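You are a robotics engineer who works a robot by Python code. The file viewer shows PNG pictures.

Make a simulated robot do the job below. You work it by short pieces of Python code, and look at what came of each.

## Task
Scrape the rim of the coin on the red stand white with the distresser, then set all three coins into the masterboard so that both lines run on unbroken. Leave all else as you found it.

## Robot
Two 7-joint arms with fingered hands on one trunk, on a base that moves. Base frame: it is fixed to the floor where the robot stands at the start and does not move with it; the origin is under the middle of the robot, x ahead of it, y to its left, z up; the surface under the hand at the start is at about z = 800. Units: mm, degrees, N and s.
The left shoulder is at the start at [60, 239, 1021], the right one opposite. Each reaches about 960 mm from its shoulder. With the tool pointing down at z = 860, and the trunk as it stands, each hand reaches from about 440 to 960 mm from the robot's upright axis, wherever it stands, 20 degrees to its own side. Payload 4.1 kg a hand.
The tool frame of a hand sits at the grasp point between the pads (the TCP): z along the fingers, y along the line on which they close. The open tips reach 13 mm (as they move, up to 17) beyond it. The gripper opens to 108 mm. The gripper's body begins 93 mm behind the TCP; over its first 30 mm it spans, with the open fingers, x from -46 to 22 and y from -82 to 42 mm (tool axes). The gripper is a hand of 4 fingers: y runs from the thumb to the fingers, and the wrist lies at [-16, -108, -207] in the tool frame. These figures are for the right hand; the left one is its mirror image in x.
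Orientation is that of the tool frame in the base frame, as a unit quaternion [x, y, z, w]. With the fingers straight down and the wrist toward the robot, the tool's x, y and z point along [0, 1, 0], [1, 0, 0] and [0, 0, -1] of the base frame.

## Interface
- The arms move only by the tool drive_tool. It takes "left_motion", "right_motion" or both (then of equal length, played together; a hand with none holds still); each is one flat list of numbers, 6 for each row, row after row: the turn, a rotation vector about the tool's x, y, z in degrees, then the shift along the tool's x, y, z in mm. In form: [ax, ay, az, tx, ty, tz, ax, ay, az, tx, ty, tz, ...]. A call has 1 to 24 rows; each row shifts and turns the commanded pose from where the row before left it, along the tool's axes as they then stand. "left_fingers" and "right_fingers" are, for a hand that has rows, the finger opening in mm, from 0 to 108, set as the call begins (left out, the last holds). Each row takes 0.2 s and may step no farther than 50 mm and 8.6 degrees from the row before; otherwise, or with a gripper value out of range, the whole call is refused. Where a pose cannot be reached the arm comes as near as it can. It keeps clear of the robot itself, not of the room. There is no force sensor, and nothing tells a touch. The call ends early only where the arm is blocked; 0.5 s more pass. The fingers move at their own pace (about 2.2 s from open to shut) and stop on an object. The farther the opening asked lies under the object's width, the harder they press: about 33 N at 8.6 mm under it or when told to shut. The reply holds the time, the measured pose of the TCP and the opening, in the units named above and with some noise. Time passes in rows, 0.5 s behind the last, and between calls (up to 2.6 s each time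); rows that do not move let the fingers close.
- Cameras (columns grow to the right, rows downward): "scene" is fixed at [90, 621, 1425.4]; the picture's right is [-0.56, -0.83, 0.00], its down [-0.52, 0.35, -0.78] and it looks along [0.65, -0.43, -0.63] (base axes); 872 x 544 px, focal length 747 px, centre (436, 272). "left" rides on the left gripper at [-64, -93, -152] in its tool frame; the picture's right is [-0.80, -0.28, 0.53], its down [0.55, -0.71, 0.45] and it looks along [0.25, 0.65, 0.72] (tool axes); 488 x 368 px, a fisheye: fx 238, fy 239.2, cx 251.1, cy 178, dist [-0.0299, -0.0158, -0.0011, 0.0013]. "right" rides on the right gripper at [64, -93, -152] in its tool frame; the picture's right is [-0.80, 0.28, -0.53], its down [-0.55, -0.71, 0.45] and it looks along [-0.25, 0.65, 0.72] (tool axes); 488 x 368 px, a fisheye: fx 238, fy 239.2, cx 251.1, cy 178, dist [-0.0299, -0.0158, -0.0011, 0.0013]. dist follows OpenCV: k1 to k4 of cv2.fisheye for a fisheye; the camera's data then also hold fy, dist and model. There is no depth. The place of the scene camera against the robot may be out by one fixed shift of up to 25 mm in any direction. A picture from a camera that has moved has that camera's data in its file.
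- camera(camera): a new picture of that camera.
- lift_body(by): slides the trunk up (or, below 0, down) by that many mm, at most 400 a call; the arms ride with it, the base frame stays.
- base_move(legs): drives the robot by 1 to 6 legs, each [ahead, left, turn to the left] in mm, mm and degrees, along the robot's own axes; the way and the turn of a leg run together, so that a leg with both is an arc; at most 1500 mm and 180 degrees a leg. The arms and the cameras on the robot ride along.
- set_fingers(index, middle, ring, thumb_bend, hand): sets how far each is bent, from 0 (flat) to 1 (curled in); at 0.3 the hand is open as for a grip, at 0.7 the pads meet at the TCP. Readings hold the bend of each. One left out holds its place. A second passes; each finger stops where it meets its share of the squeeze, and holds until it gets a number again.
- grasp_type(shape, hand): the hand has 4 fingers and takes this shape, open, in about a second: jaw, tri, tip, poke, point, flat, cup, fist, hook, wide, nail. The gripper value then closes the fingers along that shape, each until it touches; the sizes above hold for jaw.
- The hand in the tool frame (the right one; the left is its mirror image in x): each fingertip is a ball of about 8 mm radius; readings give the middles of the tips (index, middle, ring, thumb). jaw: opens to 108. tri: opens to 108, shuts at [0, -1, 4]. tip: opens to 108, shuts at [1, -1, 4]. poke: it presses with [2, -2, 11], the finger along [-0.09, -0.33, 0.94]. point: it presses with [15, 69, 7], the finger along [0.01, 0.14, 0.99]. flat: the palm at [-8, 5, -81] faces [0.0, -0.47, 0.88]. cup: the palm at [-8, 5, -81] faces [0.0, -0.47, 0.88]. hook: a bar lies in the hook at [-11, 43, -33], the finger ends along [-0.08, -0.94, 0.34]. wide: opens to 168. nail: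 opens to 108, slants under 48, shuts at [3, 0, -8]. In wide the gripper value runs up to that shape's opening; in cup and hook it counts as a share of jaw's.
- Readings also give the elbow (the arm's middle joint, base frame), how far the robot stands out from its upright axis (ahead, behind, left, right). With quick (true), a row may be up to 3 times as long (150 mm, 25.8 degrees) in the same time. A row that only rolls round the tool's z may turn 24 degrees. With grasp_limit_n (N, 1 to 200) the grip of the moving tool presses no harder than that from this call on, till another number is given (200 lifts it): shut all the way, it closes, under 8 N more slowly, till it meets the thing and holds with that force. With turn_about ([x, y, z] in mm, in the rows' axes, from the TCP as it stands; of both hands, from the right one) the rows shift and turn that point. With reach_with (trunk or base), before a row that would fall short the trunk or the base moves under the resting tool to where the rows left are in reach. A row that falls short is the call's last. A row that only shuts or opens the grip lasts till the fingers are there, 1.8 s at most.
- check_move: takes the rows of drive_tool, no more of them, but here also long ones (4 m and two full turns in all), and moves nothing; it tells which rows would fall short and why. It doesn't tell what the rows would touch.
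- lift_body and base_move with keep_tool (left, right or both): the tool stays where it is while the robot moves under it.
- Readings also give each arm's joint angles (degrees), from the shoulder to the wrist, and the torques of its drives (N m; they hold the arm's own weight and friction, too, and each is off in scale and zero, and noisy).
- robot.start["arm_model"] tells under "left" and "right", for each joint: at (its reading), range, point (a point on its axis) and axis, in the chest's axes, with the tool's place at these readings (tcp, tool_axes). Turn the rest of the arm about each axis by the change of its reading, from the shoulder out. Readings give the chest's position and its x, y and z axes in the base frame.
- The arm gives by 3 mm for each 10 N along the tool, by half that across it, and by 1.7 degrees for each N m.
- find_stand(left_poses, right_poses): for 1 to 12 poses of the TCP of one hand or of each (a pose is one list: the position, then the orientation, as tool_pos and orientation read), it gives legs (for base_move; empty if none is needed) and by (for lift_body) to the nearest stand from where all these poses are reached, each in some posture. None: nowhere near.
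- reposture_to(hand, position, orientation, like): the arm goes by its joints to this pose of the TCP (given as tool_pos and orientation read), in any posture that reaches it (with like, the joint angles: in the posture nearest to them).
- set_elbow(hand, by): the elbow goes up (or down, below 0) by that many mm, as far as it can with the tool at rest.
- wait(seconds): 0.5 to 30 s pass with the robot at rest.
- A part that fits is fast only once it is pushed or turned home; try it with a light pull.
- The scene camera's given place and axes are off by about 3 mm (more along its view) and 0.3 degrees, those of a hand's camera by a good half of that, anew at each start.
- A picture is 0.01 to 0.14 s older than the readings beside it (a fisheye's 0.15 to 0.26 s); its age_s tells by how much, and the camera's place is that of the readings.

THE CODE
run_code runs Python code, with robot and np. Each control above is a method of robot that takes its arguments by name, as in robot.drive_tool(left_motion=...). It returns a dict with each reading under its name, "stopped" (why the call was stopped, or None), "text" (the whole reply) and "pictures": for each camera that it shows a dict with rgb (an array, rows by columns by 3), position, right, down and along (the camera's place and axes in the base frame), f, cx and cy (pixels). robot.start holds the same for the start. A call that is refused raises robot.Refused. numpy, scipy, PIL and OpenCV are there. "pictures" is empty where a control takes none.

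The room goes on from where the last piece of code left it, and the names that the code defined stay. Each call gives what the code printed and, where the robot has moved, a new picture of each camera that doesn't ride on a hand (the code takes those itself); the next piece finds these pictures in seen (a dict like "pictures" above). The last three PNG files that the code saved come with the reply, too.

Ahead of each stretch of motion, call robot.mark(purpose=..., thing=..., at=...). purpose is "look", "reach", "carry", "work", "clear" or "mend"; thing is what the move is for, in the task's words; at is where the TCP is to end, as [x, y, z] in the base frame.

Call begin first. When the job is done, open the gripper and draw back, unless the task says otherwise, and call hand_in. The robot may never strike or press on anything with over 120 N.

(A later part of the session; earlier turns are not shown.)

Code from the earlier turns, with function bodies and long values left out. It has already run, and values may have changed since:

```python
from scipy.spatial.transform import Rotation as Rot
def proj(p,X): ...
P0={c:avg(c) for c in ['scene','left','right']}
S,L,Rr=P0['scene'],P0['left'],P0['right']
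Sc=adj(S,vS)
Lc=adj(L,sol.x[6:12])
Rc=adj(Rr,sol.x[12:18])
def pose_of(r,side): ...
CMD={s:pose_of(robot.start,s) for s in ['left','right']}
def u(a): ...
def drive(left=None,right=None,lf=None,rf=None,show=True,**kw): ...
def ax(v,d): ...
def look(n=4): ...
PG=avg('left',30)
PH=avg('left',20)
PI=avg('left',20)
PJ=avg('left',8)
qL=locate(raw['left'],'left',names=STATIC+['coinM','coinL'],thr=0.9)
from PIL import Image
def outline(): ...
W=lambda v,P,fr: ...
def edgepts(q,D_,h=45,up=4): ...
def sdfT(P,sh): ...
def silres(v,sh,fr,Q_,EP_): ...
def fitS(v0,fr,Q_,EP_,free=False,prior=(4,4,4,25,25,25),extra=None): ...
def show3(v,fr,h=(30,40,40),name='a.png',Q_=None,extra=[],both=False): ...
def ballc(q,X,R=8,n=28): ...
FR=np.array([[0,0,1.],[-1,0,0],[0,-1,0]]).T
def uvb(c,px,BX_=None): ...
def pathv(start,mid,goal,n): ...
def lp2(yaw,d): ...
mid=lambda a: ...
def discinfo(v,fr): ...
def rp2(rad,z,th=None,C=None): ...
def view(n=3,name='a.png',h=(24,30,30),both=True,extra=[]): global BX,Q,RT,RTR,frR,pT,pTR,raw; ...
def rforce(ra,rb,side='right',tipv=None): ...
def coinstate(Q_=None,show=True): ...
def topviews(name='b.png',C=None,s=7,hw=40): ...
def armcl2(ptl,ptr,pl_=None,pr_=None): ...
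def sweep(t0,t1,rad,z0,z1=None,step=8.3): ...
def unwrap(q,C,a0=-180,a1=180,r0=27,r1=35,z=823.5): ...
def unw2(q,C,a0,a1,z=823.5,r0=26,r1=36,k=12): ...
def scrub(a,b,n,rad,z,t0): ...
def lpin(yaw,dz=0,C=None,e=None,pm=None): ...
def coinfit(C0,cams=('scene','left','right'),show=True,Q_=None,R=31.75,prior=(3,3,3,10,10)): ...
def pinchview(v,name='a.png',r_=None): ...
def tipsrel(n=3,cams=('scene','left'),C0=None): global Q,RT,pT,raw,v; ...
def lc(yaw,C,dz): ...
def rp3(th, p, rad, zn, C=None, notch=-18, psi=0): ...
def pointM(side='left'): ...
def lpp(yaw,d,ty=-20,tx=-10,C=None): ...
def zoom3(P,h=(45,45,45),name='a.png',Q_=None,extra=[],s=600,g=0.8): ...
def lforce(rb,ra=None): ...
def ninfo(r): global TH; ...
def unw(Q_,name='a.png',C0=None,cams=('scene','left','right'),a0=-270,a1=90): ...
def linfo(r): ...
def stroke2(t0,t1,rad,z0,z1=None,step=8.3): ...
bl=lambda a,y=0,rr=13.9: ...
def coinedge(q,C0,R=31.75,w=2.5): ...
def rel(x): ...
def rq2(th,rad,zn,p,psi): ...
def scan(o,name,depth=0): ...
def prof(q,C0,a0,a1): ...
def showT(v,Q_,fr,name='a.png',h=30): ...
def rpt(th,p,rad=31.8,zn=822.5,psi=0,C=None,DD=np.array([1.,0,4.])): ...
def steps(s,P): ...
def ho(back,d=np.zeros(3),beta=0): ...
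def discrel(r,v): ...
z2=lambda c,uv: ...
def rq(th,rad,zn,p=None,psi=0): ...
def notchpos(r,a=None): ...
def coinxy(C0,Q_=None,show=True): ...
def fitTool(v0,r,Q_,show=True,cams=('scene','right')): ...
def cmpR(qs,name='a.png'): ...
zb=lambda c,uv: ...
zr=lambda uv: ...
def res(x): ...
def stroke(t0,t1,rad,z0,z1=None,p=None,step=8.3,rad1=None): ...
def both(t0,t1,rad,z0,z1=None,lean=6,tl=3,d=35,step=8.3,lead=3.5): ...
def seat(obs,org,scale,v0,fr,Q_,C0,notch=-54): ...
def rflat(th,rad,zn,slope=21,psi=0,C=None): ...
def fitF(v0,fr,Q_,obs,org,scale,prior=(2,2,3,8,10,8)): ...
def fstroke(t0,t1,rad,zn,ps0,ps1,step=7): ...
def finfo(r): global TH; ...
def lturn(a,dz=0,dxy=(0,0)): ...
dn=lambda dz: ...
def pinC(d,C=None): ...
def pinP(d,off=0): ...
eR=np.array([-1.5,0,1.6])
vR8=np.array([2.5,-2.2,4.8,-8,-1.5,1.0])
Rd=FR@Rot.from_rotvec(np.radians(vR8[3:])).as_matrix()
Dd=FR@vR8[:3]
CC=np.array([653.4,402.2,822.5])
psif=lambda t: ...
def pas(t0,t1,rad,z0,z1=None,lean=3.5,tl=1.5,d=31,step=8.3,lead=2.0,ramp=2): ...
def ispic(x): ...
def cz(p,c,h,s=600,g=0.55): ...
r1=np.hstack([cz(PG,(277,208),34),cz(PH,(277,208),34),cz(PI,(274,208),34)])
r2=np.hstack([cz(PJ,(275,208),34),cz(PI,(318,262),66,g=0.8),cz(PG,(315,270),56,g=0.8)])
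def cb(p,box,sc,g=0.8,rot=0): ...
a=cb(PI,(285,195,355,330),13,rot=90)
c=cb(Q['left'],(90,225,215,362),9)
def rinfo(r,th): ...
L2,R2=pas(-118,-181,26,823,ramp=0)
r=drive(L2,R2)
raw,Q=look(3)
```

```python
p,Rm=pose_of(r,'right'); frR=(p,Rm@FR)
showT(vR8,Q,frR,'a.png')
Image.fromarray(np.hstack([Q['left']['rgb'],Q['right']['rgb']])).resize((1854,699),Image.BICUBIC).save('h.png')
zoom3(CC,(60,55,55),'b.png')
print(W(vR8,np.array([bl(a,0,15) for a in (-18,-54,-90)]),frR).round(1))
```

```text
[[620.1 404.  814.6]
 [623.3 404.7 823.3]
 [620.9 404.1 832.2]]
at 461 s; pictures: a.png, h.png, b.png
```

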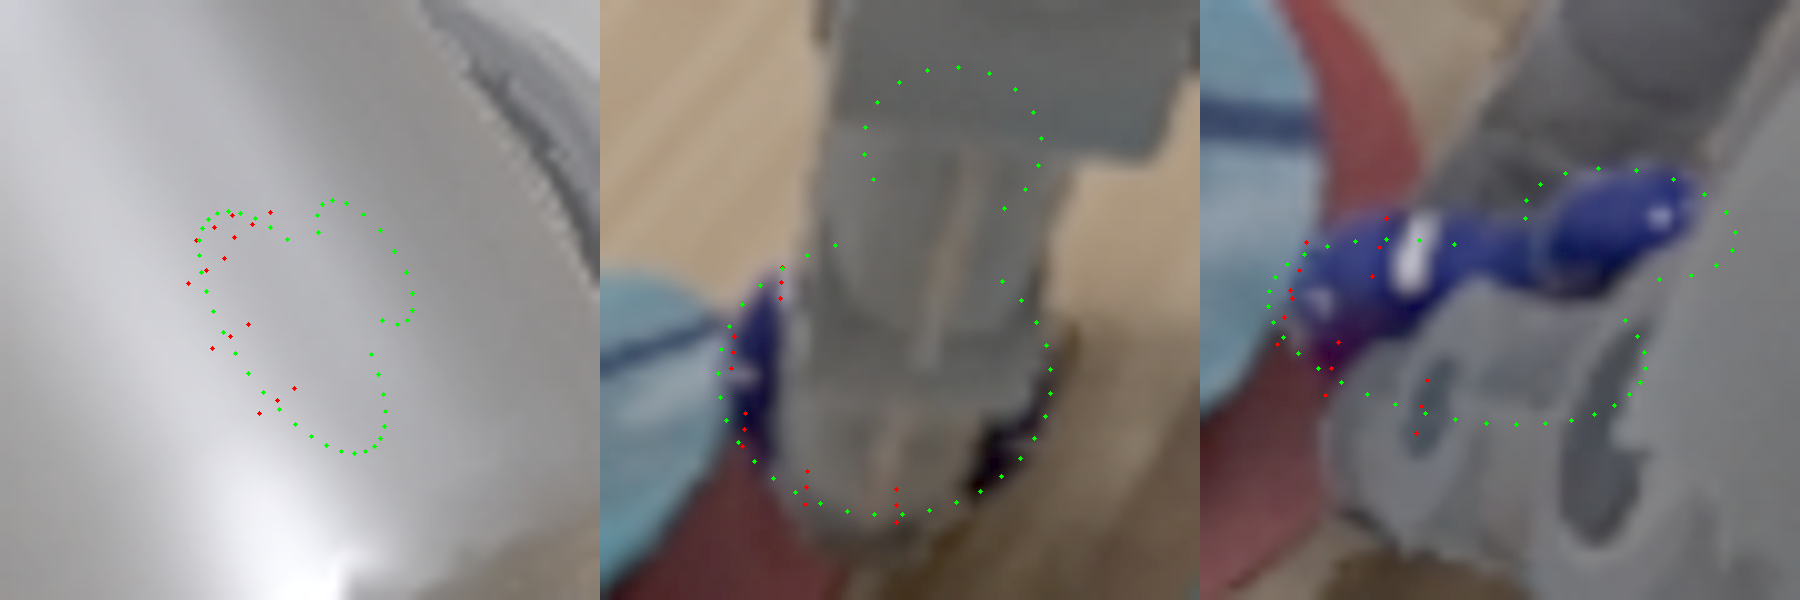

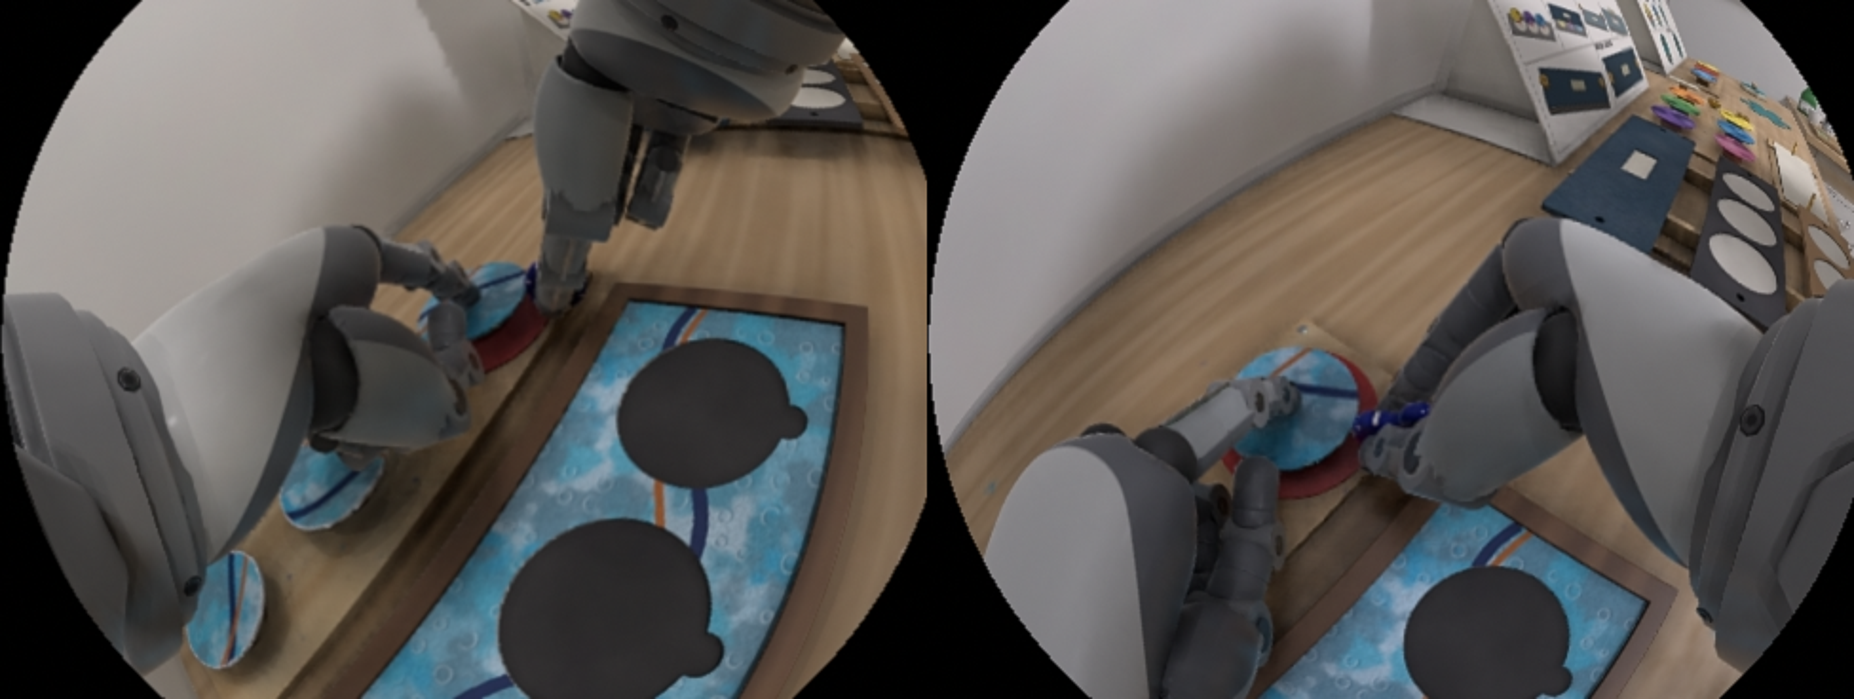

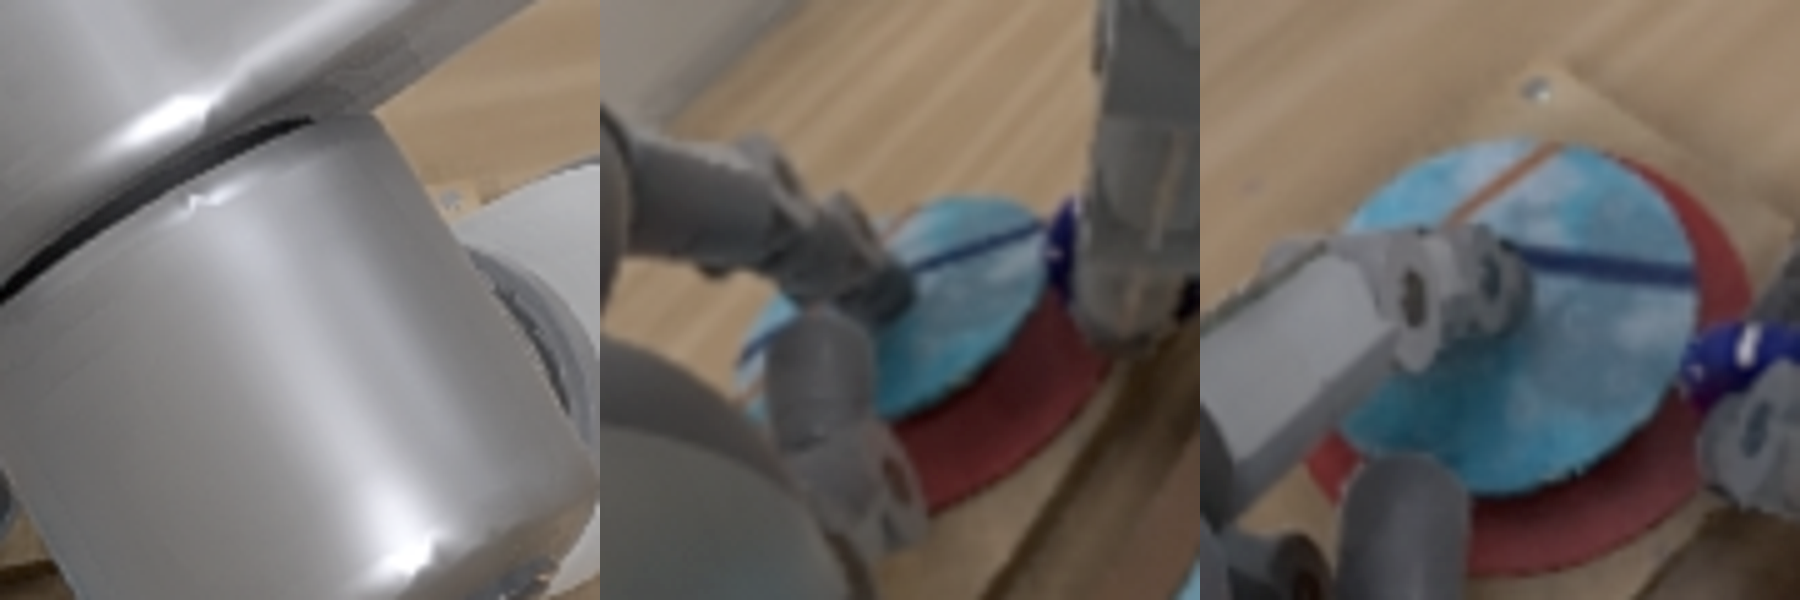

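```python
CC=np.array([654.3,403.3,822.5])
def runp(seq,rad=26,step=16,quick=True,**kw):
    L=[];R_=[]
    for t0,t1,z in seq:
        z0,z1=(z if isinstance(z,tuple) else (z,z))
        l,r_=pas(t0,t1,rad,z0,z1,step=step,ramp=1 if step>10 else 2,**kw); L+=l; R_+=r_
        if quick: L.append(l[-1]); R_.append(r_[-1])
    return L,R_
L,R_=runp([(-181,-54,822.3),(-54,-181,824),(-181,-54,825.2)])
print(len(L),steps('right',R_),steps('left',L))
```

```text
27 (np.float64(15.9), np.float64(13.9)) (np.float64(0.0), np.float64(2.0))
at 461 s; pictures: none, as the robot has not moved
```

```python
robot.mark(purpose='work',thing='rim of the coin on the red stand',at=R_[-1][0].round().tolist())
r=drive(L[:18],R_[:18],quick=True,show=False); rinfo(r,-181)
r=drive(L[18:],R_[18:],quick=True); rinfo(r,-54)
raw,Q=look(4); print(coinxy(CC)); 
p,Rm=pose_of(r,'right'); frR=(p,Rm@FR)
showT(vR8,Q,frR,'a.png'); zoom3(CC,(45,55,55),'b.png')
```

```text
th -181 rad err 1.3 tan -2.4 z -0.9
t 468.0 stopped None chest [37.1, 135.5, 1016.8]
left [632.5 469.9 805.9] err [ 3.9 -1.6 20.3] rot [-4.7 -2.5  0.6] w 0.0 tips [[-15.4, 69.1, -1.0], [10.6, -6.5, -59.5], [27.8, -10.9, -66.5], [-11.2, 34.4, -29.0]] bend [0.27, 0.99, 1.0, 0.99] 
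   q [79.9, 67.9, -81.7, 91.8, 143.9, -45.2, -51.9] tau [4.43, 0.02, -4.4, 1.33, -3.69, -3.03, -0.58]
right [682.4 368.1 824.1] err [-2.   0.1 -0.5] rot [-0.1 -0.1  0.4] w 1.4 tips [[2.7, 0.5, 2.3], [-8.5, -1.8, -62.6], [-27.8, -4.4, -70.2], [0.1, -15.3, 5.1]] bend [0.72, 1.0, 1.0, 0.66] 
   q [109.3, 34.8, -117.6, 82.4, -84.1, 13.4, -95.9] tau [34.02, 5.06, 7.63, -3.79, 1.01, -2.8, 0.22]
th -54 rad err -0.3 tan -0.3 z -2.1
scene [653.7 405.2] {'navy': [-144.0, 12.2, 65.6, 89.6], 'orange': [-69.7, 9.6, 42.1, 81.4]}
left [653.5 406.2] {'navy': [-142.4, -33.5, 18.1, 53.4], 'orange': [-57.8, 58.9]}
right [653.6 405.6] {'navy': [-145.0, 18.0], 'orange': [-71.5, 44.0]}
[653.6 405.6 822.5]
at 468 s; pictures: scene, a.png, b.png
```

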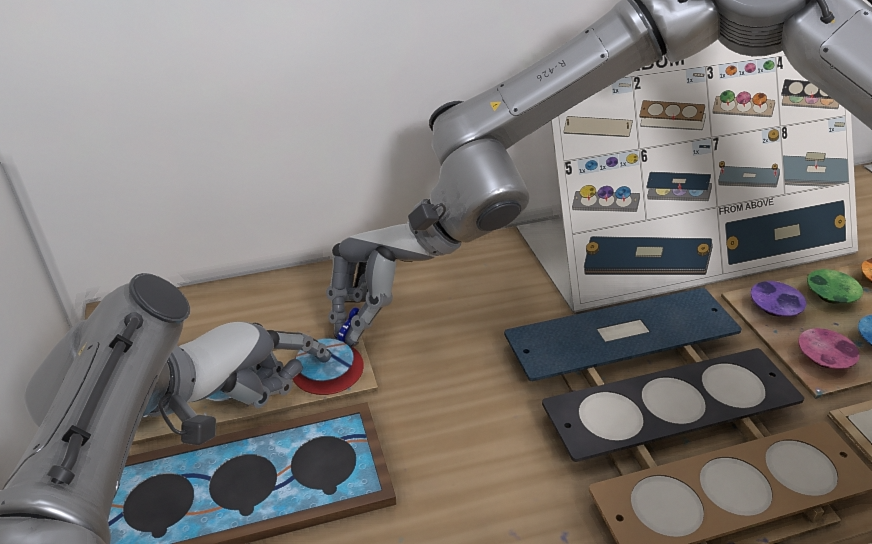

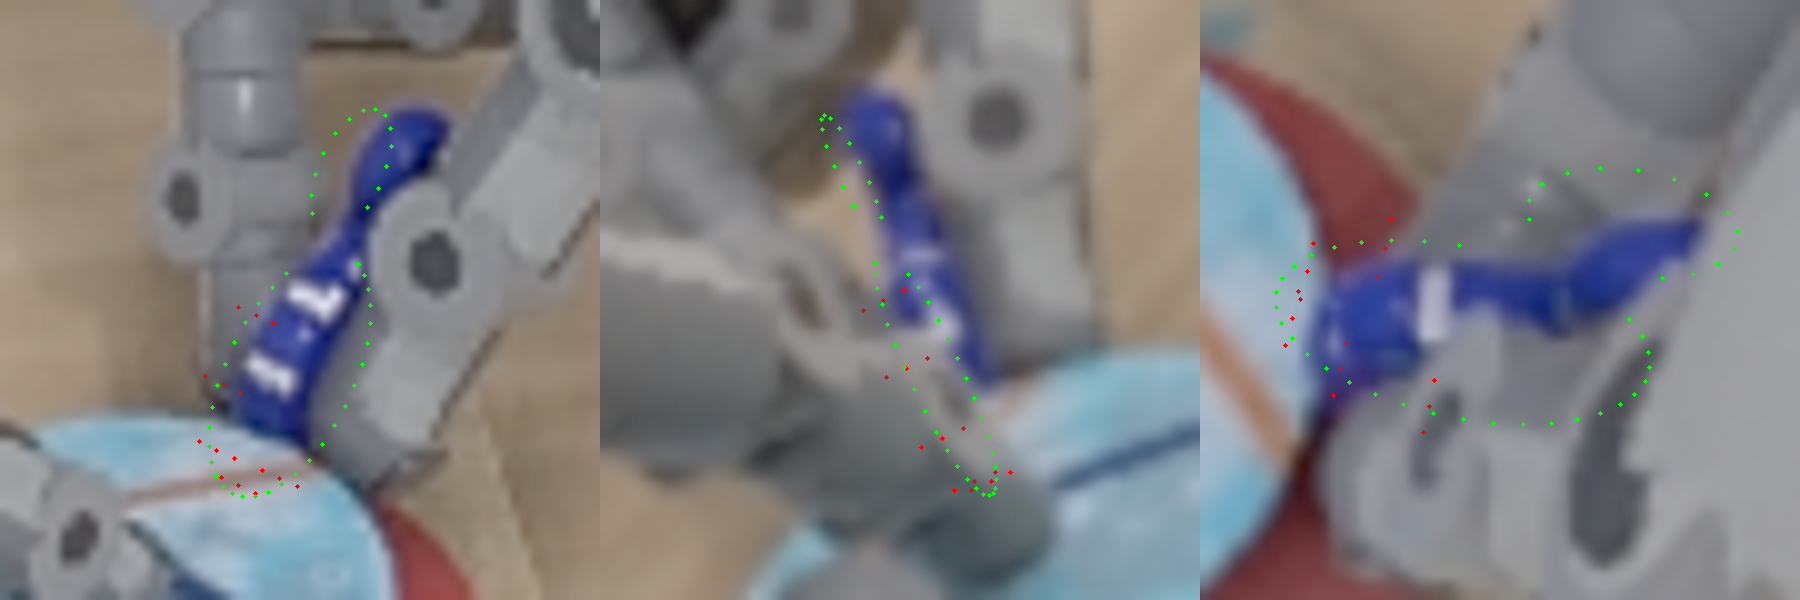

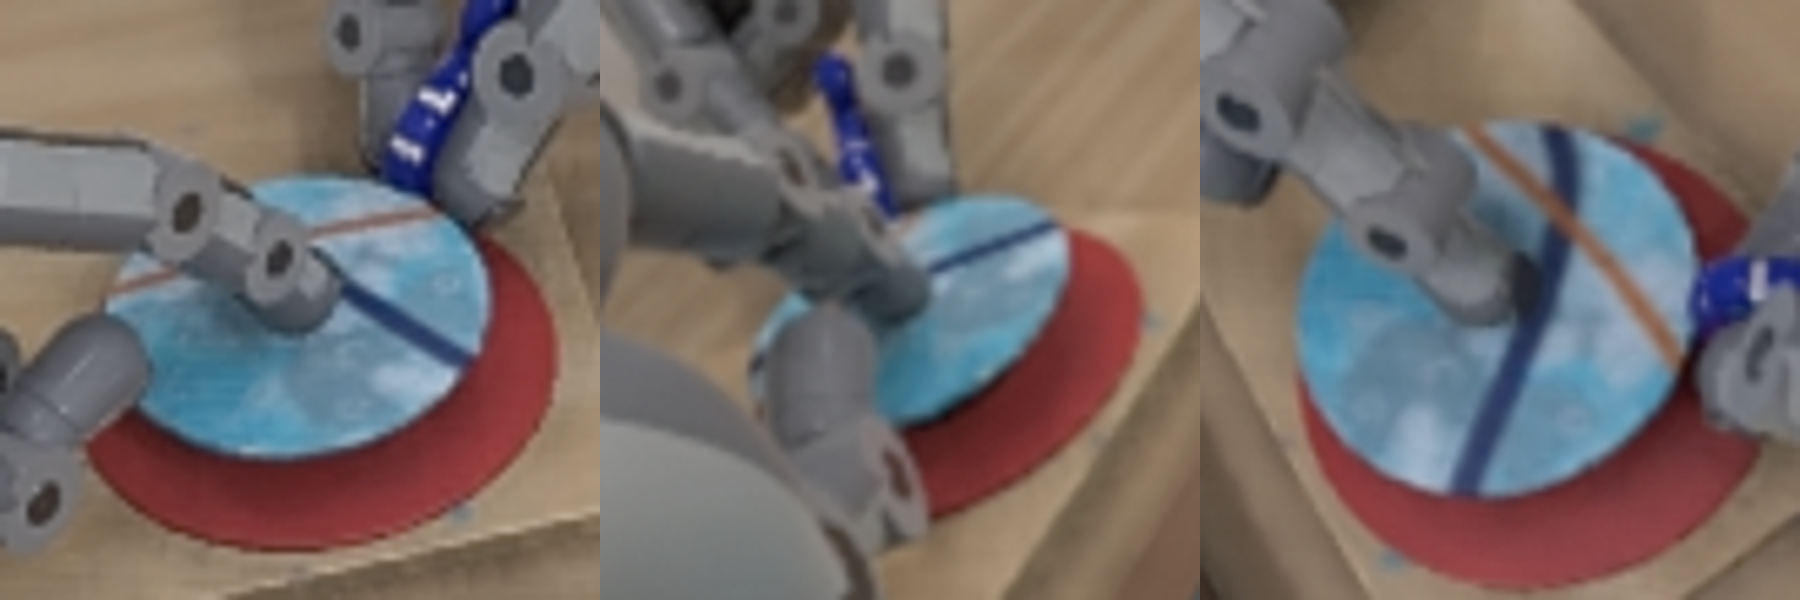

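```python
Pc=W(vR8,np.array([[-8,0,0.]]),frR)[0]
org={c:proj(Q[c],Pc)[0].astype(int)-30 for c in Q}; scale={c:10 for c in Q}
obs={'scene':[(bl(-126),(315,298)),(bl(-90),(272,375)),(np.array([-31,-2,0.]),(412,128))],
     'left':[(bl(-126),(322,262)),(bl(-90),(340,325)),(np.array([-31,-2,0.]),(272,108))],
     'right':[(bl(-126,2.8),(233,268)),(bl(-126,-2.8),(233,340)),(bl(-90,-1),(135,340))]}
for sgn in (1,-1):
    obs['right']=[(bl(-126,2.8*sgn),(233,268)),(bl(-126,-2.8*sgn),(233,340)),(bl(-90,-1*sgn),(135,340))]
    v=fitF(vR8,frR,Q,obs,org,scale,prior=(4,4,4,12,12,15))
    if sgn==1: v1=v
    else: v2=v
print(FR.round(2))
```

```text
[  2.2   1.2   9.1 -12.5  -1.9  -7.8  -1.   -0.9  -1.1  -0.5  -0.    0.7] [1.6 1.  2.5 9.1 4.5 2. ] rms 4.01
[  1.5  -0.    6.2 -19.2   1.3  -7.9   0.    0.1   0.4  -0.4   0.    0.1] [1.4 1.1 1.9 7.  3.5 2. ] rms 0.6
[[ 0. -1.  0.]
 [ 0.  0. -1.]
 [ 1.  0.  0.]]
at 468 s; pictures: none, as the robot has not moved
```

```python
vR9=v2.copy(); showT(vR9,Q,frR,'a.png')
Cn=np.array([653.6,405.6,822.5])
print('notches',W(vR9,np.array([bl(a,0,15) for a in (-18,-54,-90)]),frR).round(1))
Dw=W(vR9,np.zeros((1,3)),frR)[0]; print('disc',Dw.round(1),np.linalg.norm((Dw-Cn)[:2]).round(1))
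tips=np.array(r['right']['tips'] if 'right' in r and isinstance(r['right'],dict) and 'tips' in r['right'] else [[2.7,0.5,2.3],[0.1,-15.3,5.1]])
for t_ in ([2.7,0.5,2.3],[0.1,-15.3,5.1]):
    w_=p+Rm@np.array(t_); print(w_.round(1),np.linalg.norm((w_-Cn)[:2]).round(1))
print('disc in tool',(FR@vR9[:3]).round(1),'old',(FR@vR8[:3]).round(1))
print(list(r.keys()))
```

```text
notches [[670.6 378.9 815.8]
 [668.3 379.7 824.7]
 [669.  375.8 833.1]]
disc [676.2 367.1 823.2] 44.6
[681.8 371.6 823.7] 44.2
[666.7 366.4 820.8] 41.3
disc in tool [ 0.  -6.2  1.5] old [ 2.2 -4.8  2.5]
['stopped', 'text', 'time', 'left_tool_pos', 'left_orientation', 'left_gripper_width', 'left_shape', 'left_bend', 'left_fingertips', 'left_joint angles', 'left_joint torques', 'left_elbow', 'right_tool_pos', 'right_orientation', 'right_gripper_width', 'right_shape', 'right_bend', 'right_fingertips', 'right_joint angles', 'right_joint torques', 'right_elbow', "left joints allow a turn about the tool's z of", "right joints allow a turn about the tool's z of", 'trunk travel left (down, up)', 'robot x, y, heading', 'stands out', 'chest position', 'chest axes', 'pictures']
at 468 s; pictures: a.png
```

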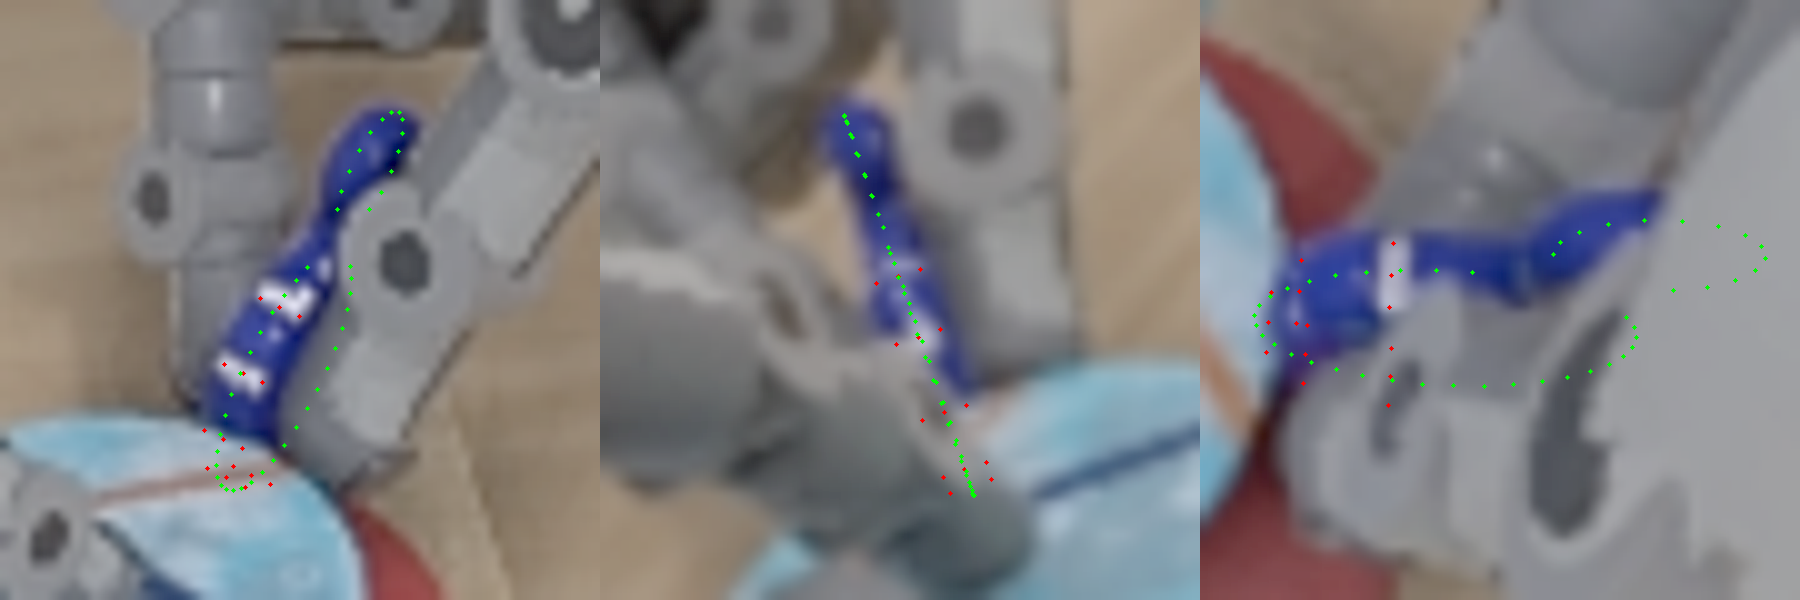

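```python
a=cb(S,(270,315,390,415),7,g=1); b=cb(Q['scene'],(270,315,390,415),7,g=1)
Image.fromarray(np.hstack([a,b])).save('a.png')
Image.fromarray(S['rgb']).resize((1744,1088),Image.BICUBIC).save('s.png')
Image.fromarray(np.hstack([P0['left']['rgb'],P0['right']['rgb']])).resize((1854,699),Image.BICUBIC).save('h.png')
```

```text
at 468 s; pictures: a.png, s.png, h.png
```

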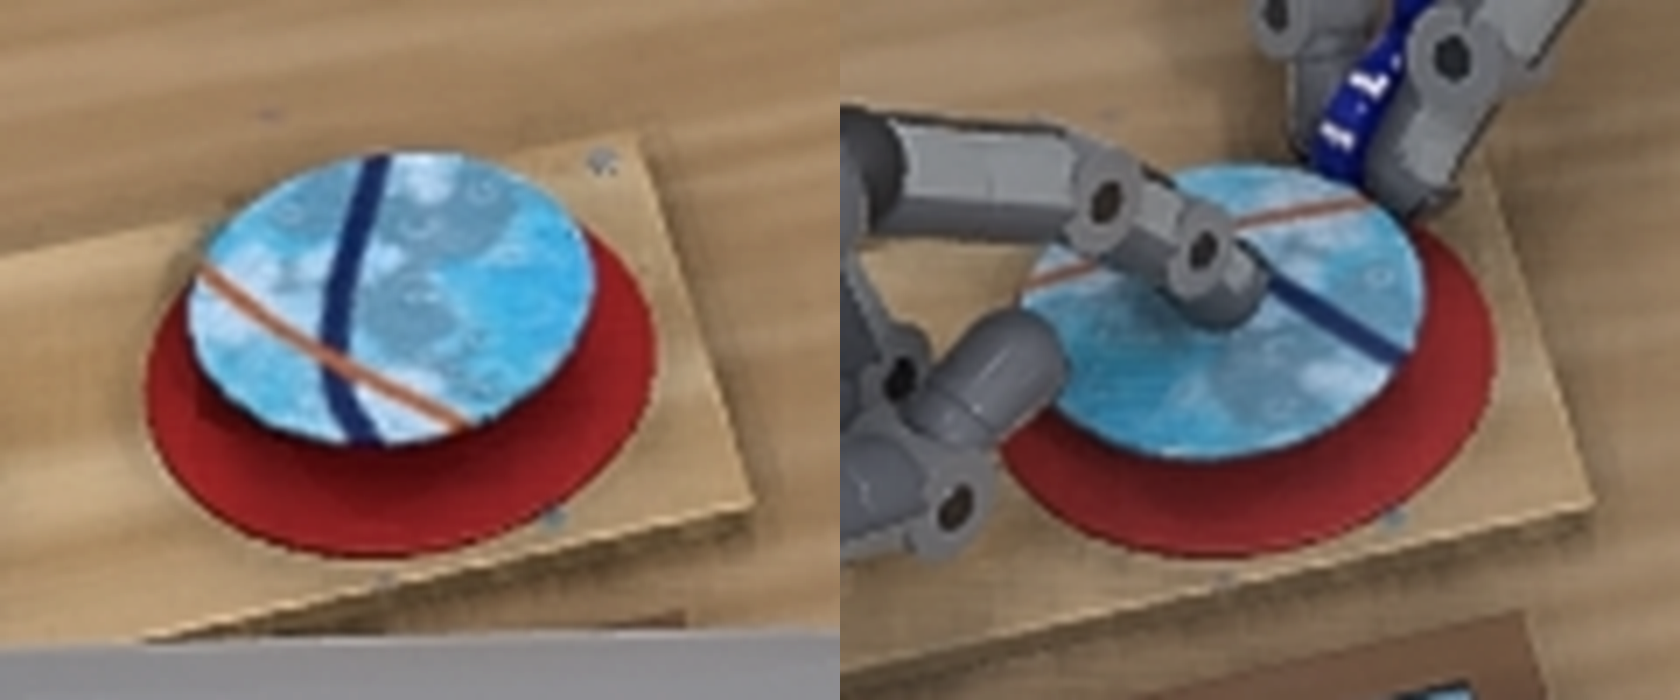

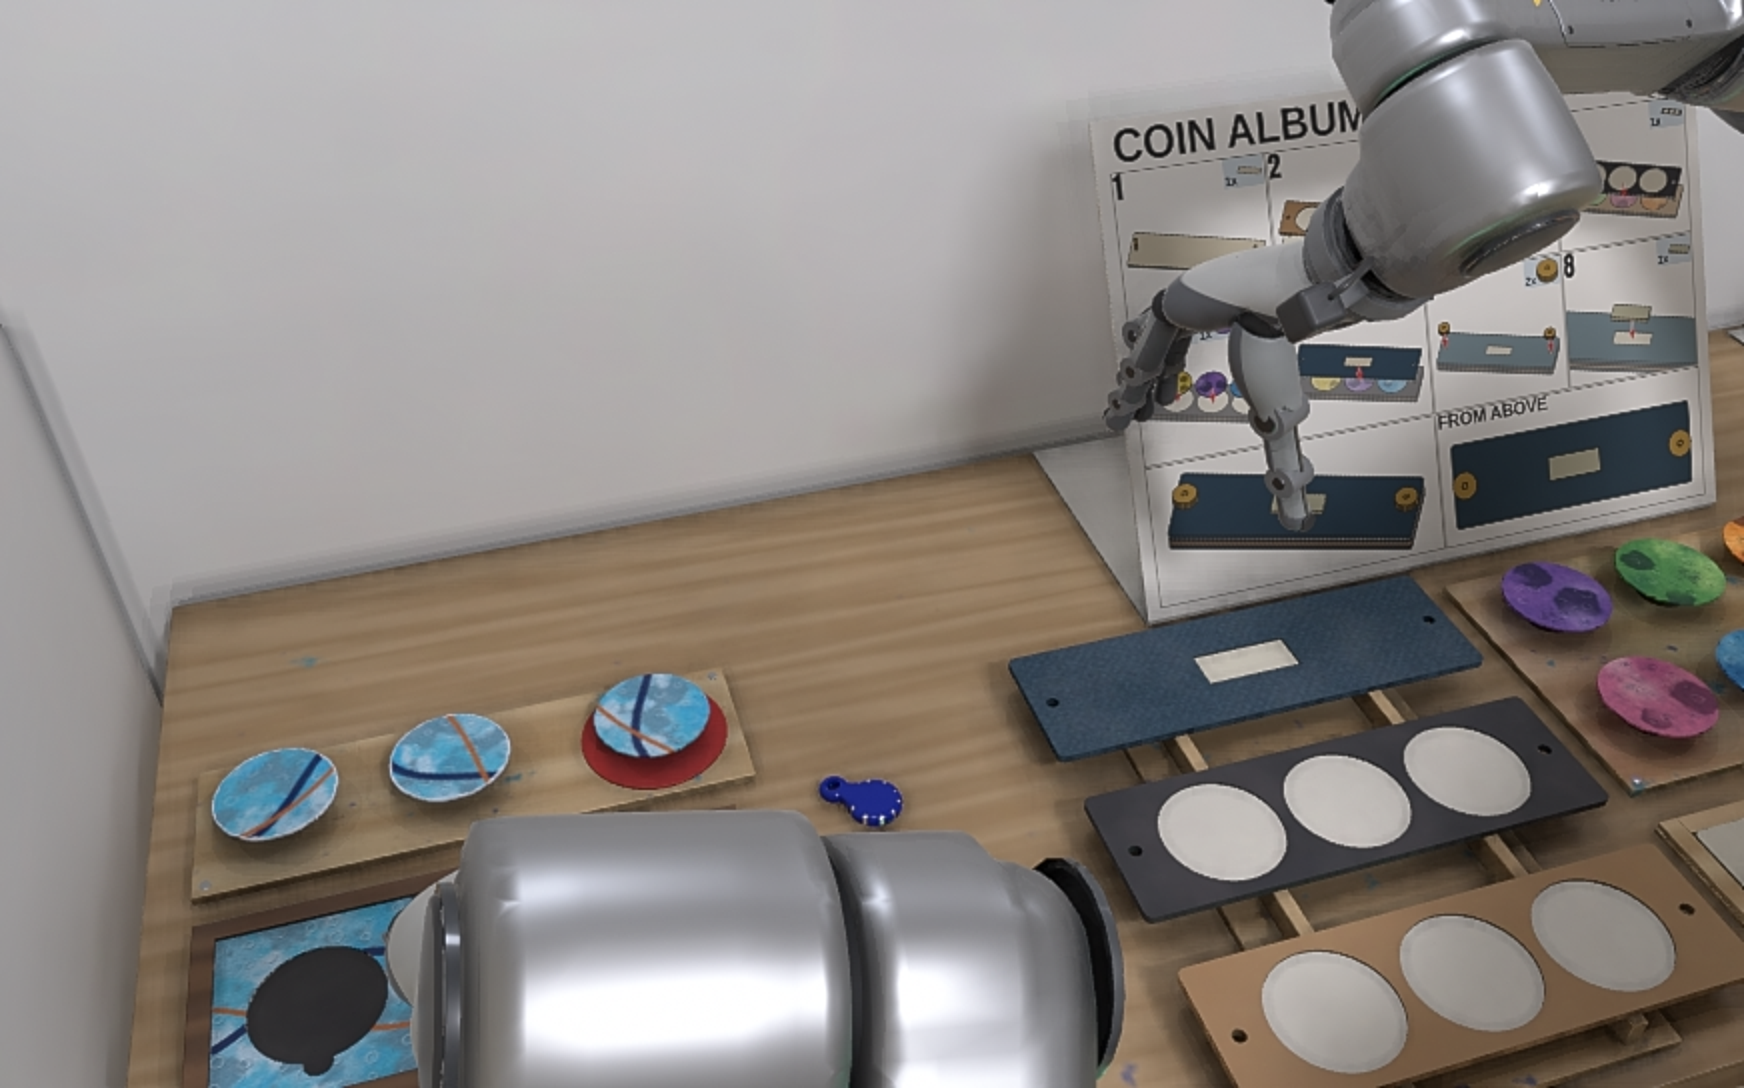

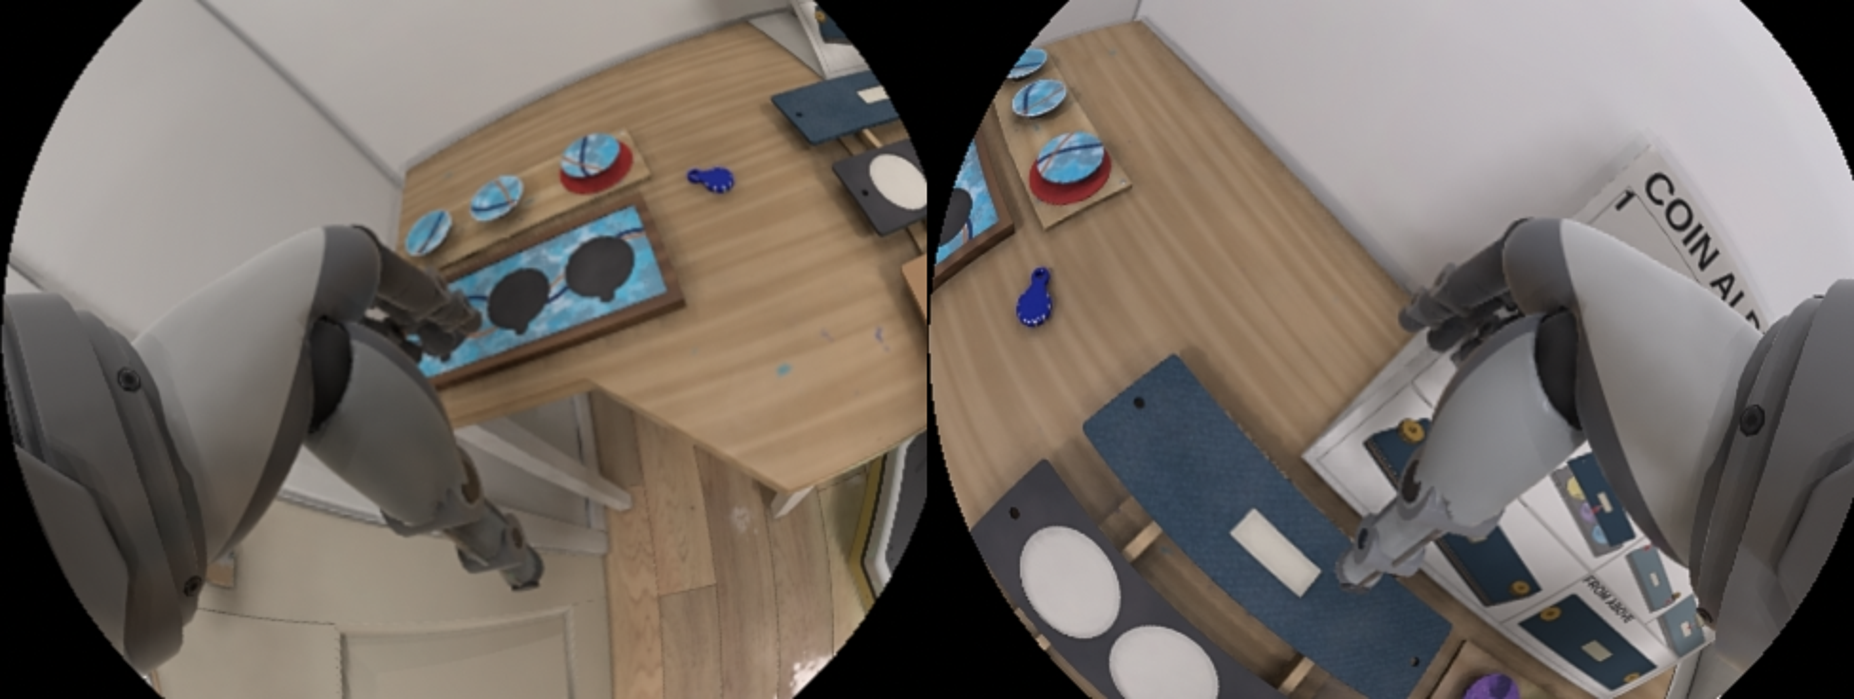

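```python
raw,Q=look(12)
unw(Q,'a.png',C0=Cn)
zoom3(Cn,(36,42,42),'b.png',g=1.0)
```

```text
at 468 s; pictures: a.png, b.png
```

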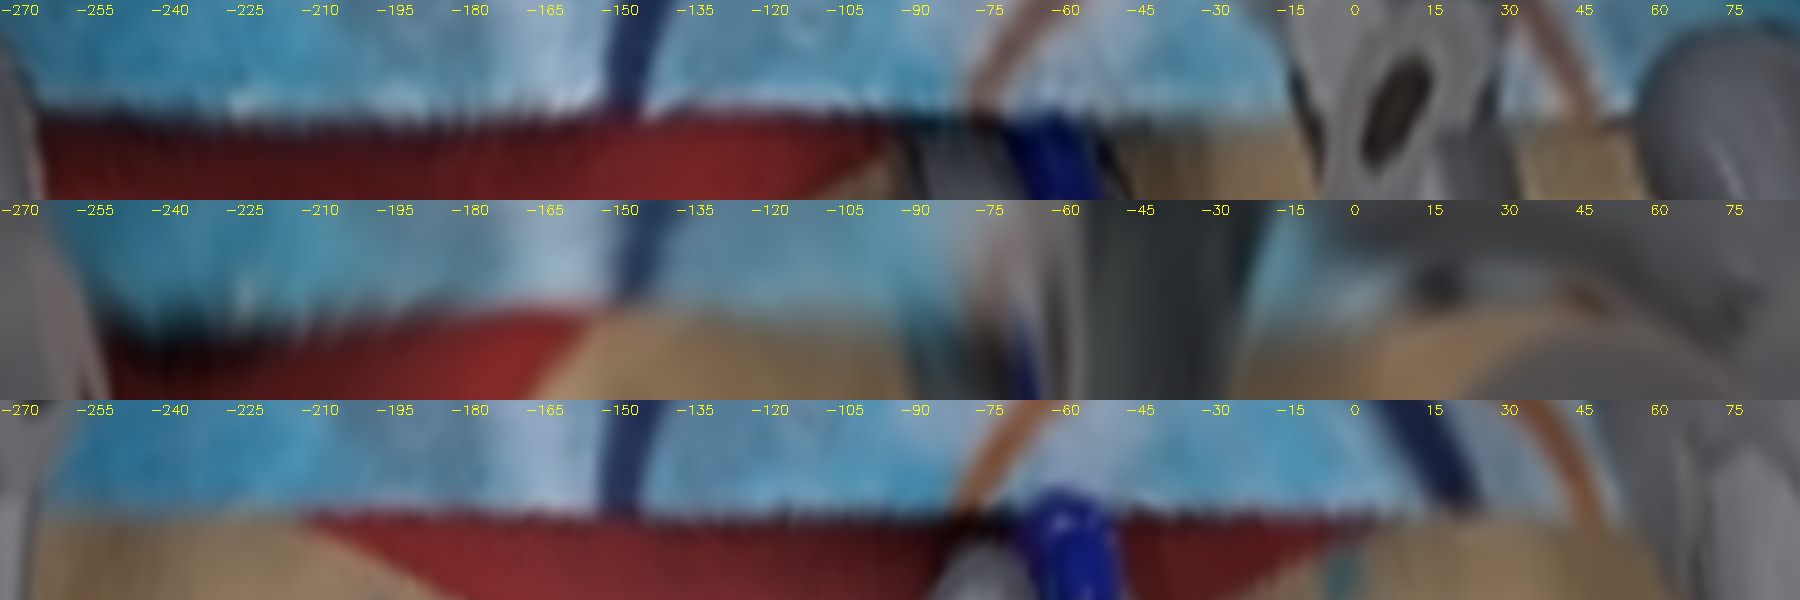

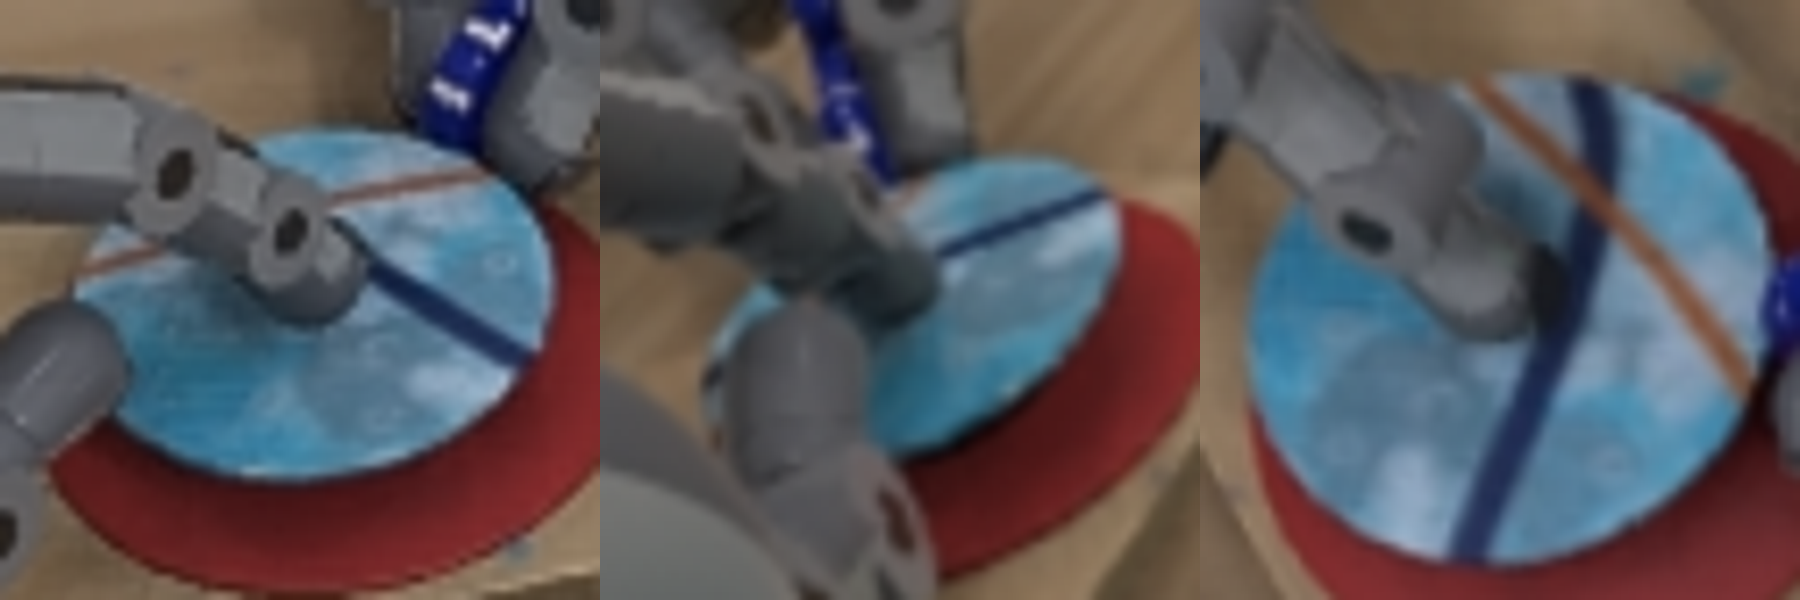

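```python
def cc(p,P,h,sc,g=1.0):
    uv=proj(p,P)[0].astype(int); im=Image.fromarray(p['rgb']).crop((uv[0]-h,uv[1]-h,uv[0]+h,uv[1]+h)).resize((sc,sc),Image.LANCZOS)
    a=np.array(im).astype(float); return np.clip(255*(a/a.max())**g,0,255).astype(np.uint8)
Cs=np.array([655.4,402.3,823.5])
r1=np.hstack([cc(Sc,Cs,36,620),cc(Lc,Cs,24,620),cc(Rc,Cs,28,620)])
r2=np.hstack([cc(Q['scene'],Cs,36,620),cc(Q['left'],Cs,40,620),cc(qL,Cs,46,620)])
Image.fromarray(np.vstack([r1,r2])).save('a.png')
```

```text
at 468 s; pictures: a.png
```

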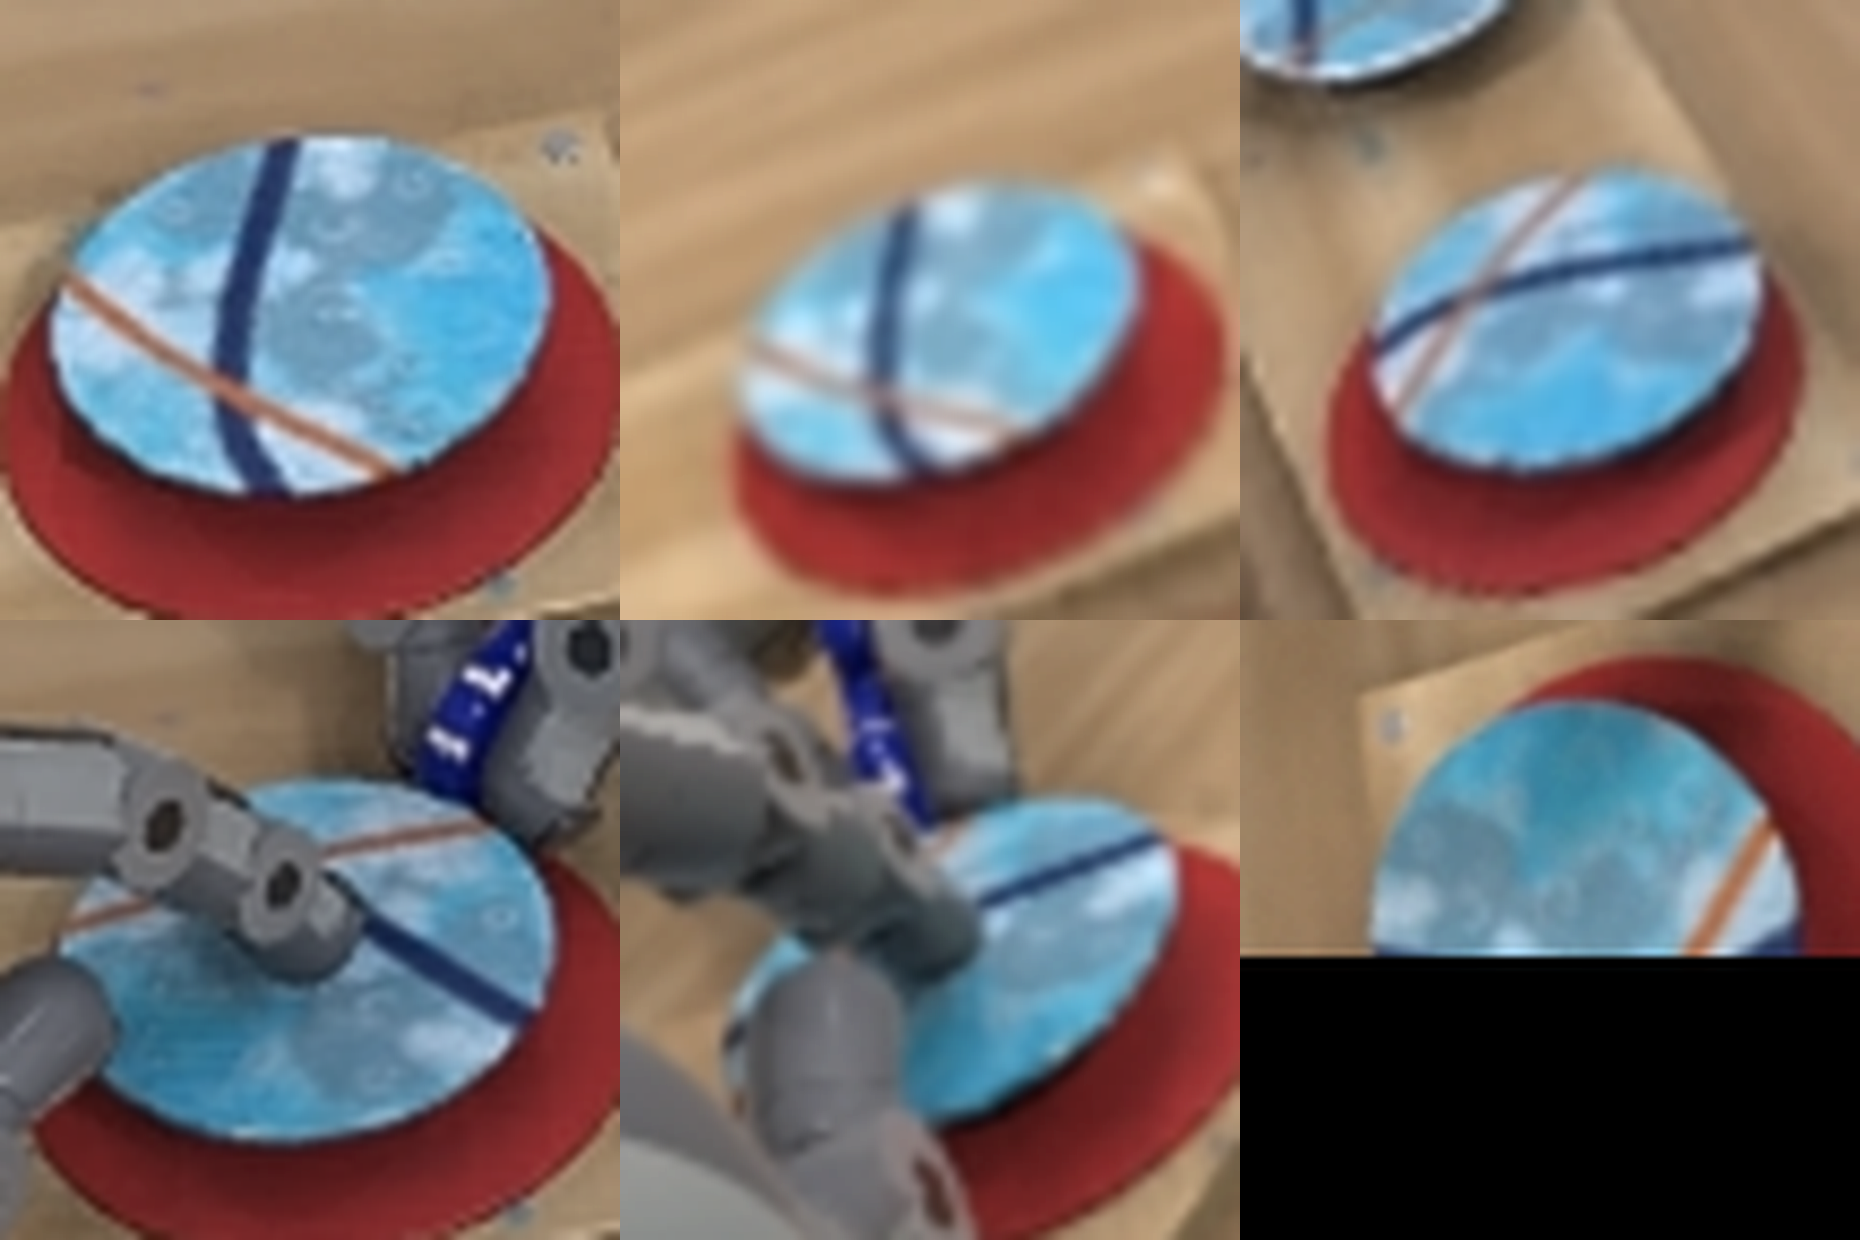

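```python
print(np.allclose(Rd,FR@Rot.from_rotvec(np.radians(vR8[3:6])).as_matrix()),np.allclose(Dd,FR@vR8[:3]))
```

```text
True True
at 468 s; pictures: none, as the robot has not moved
```

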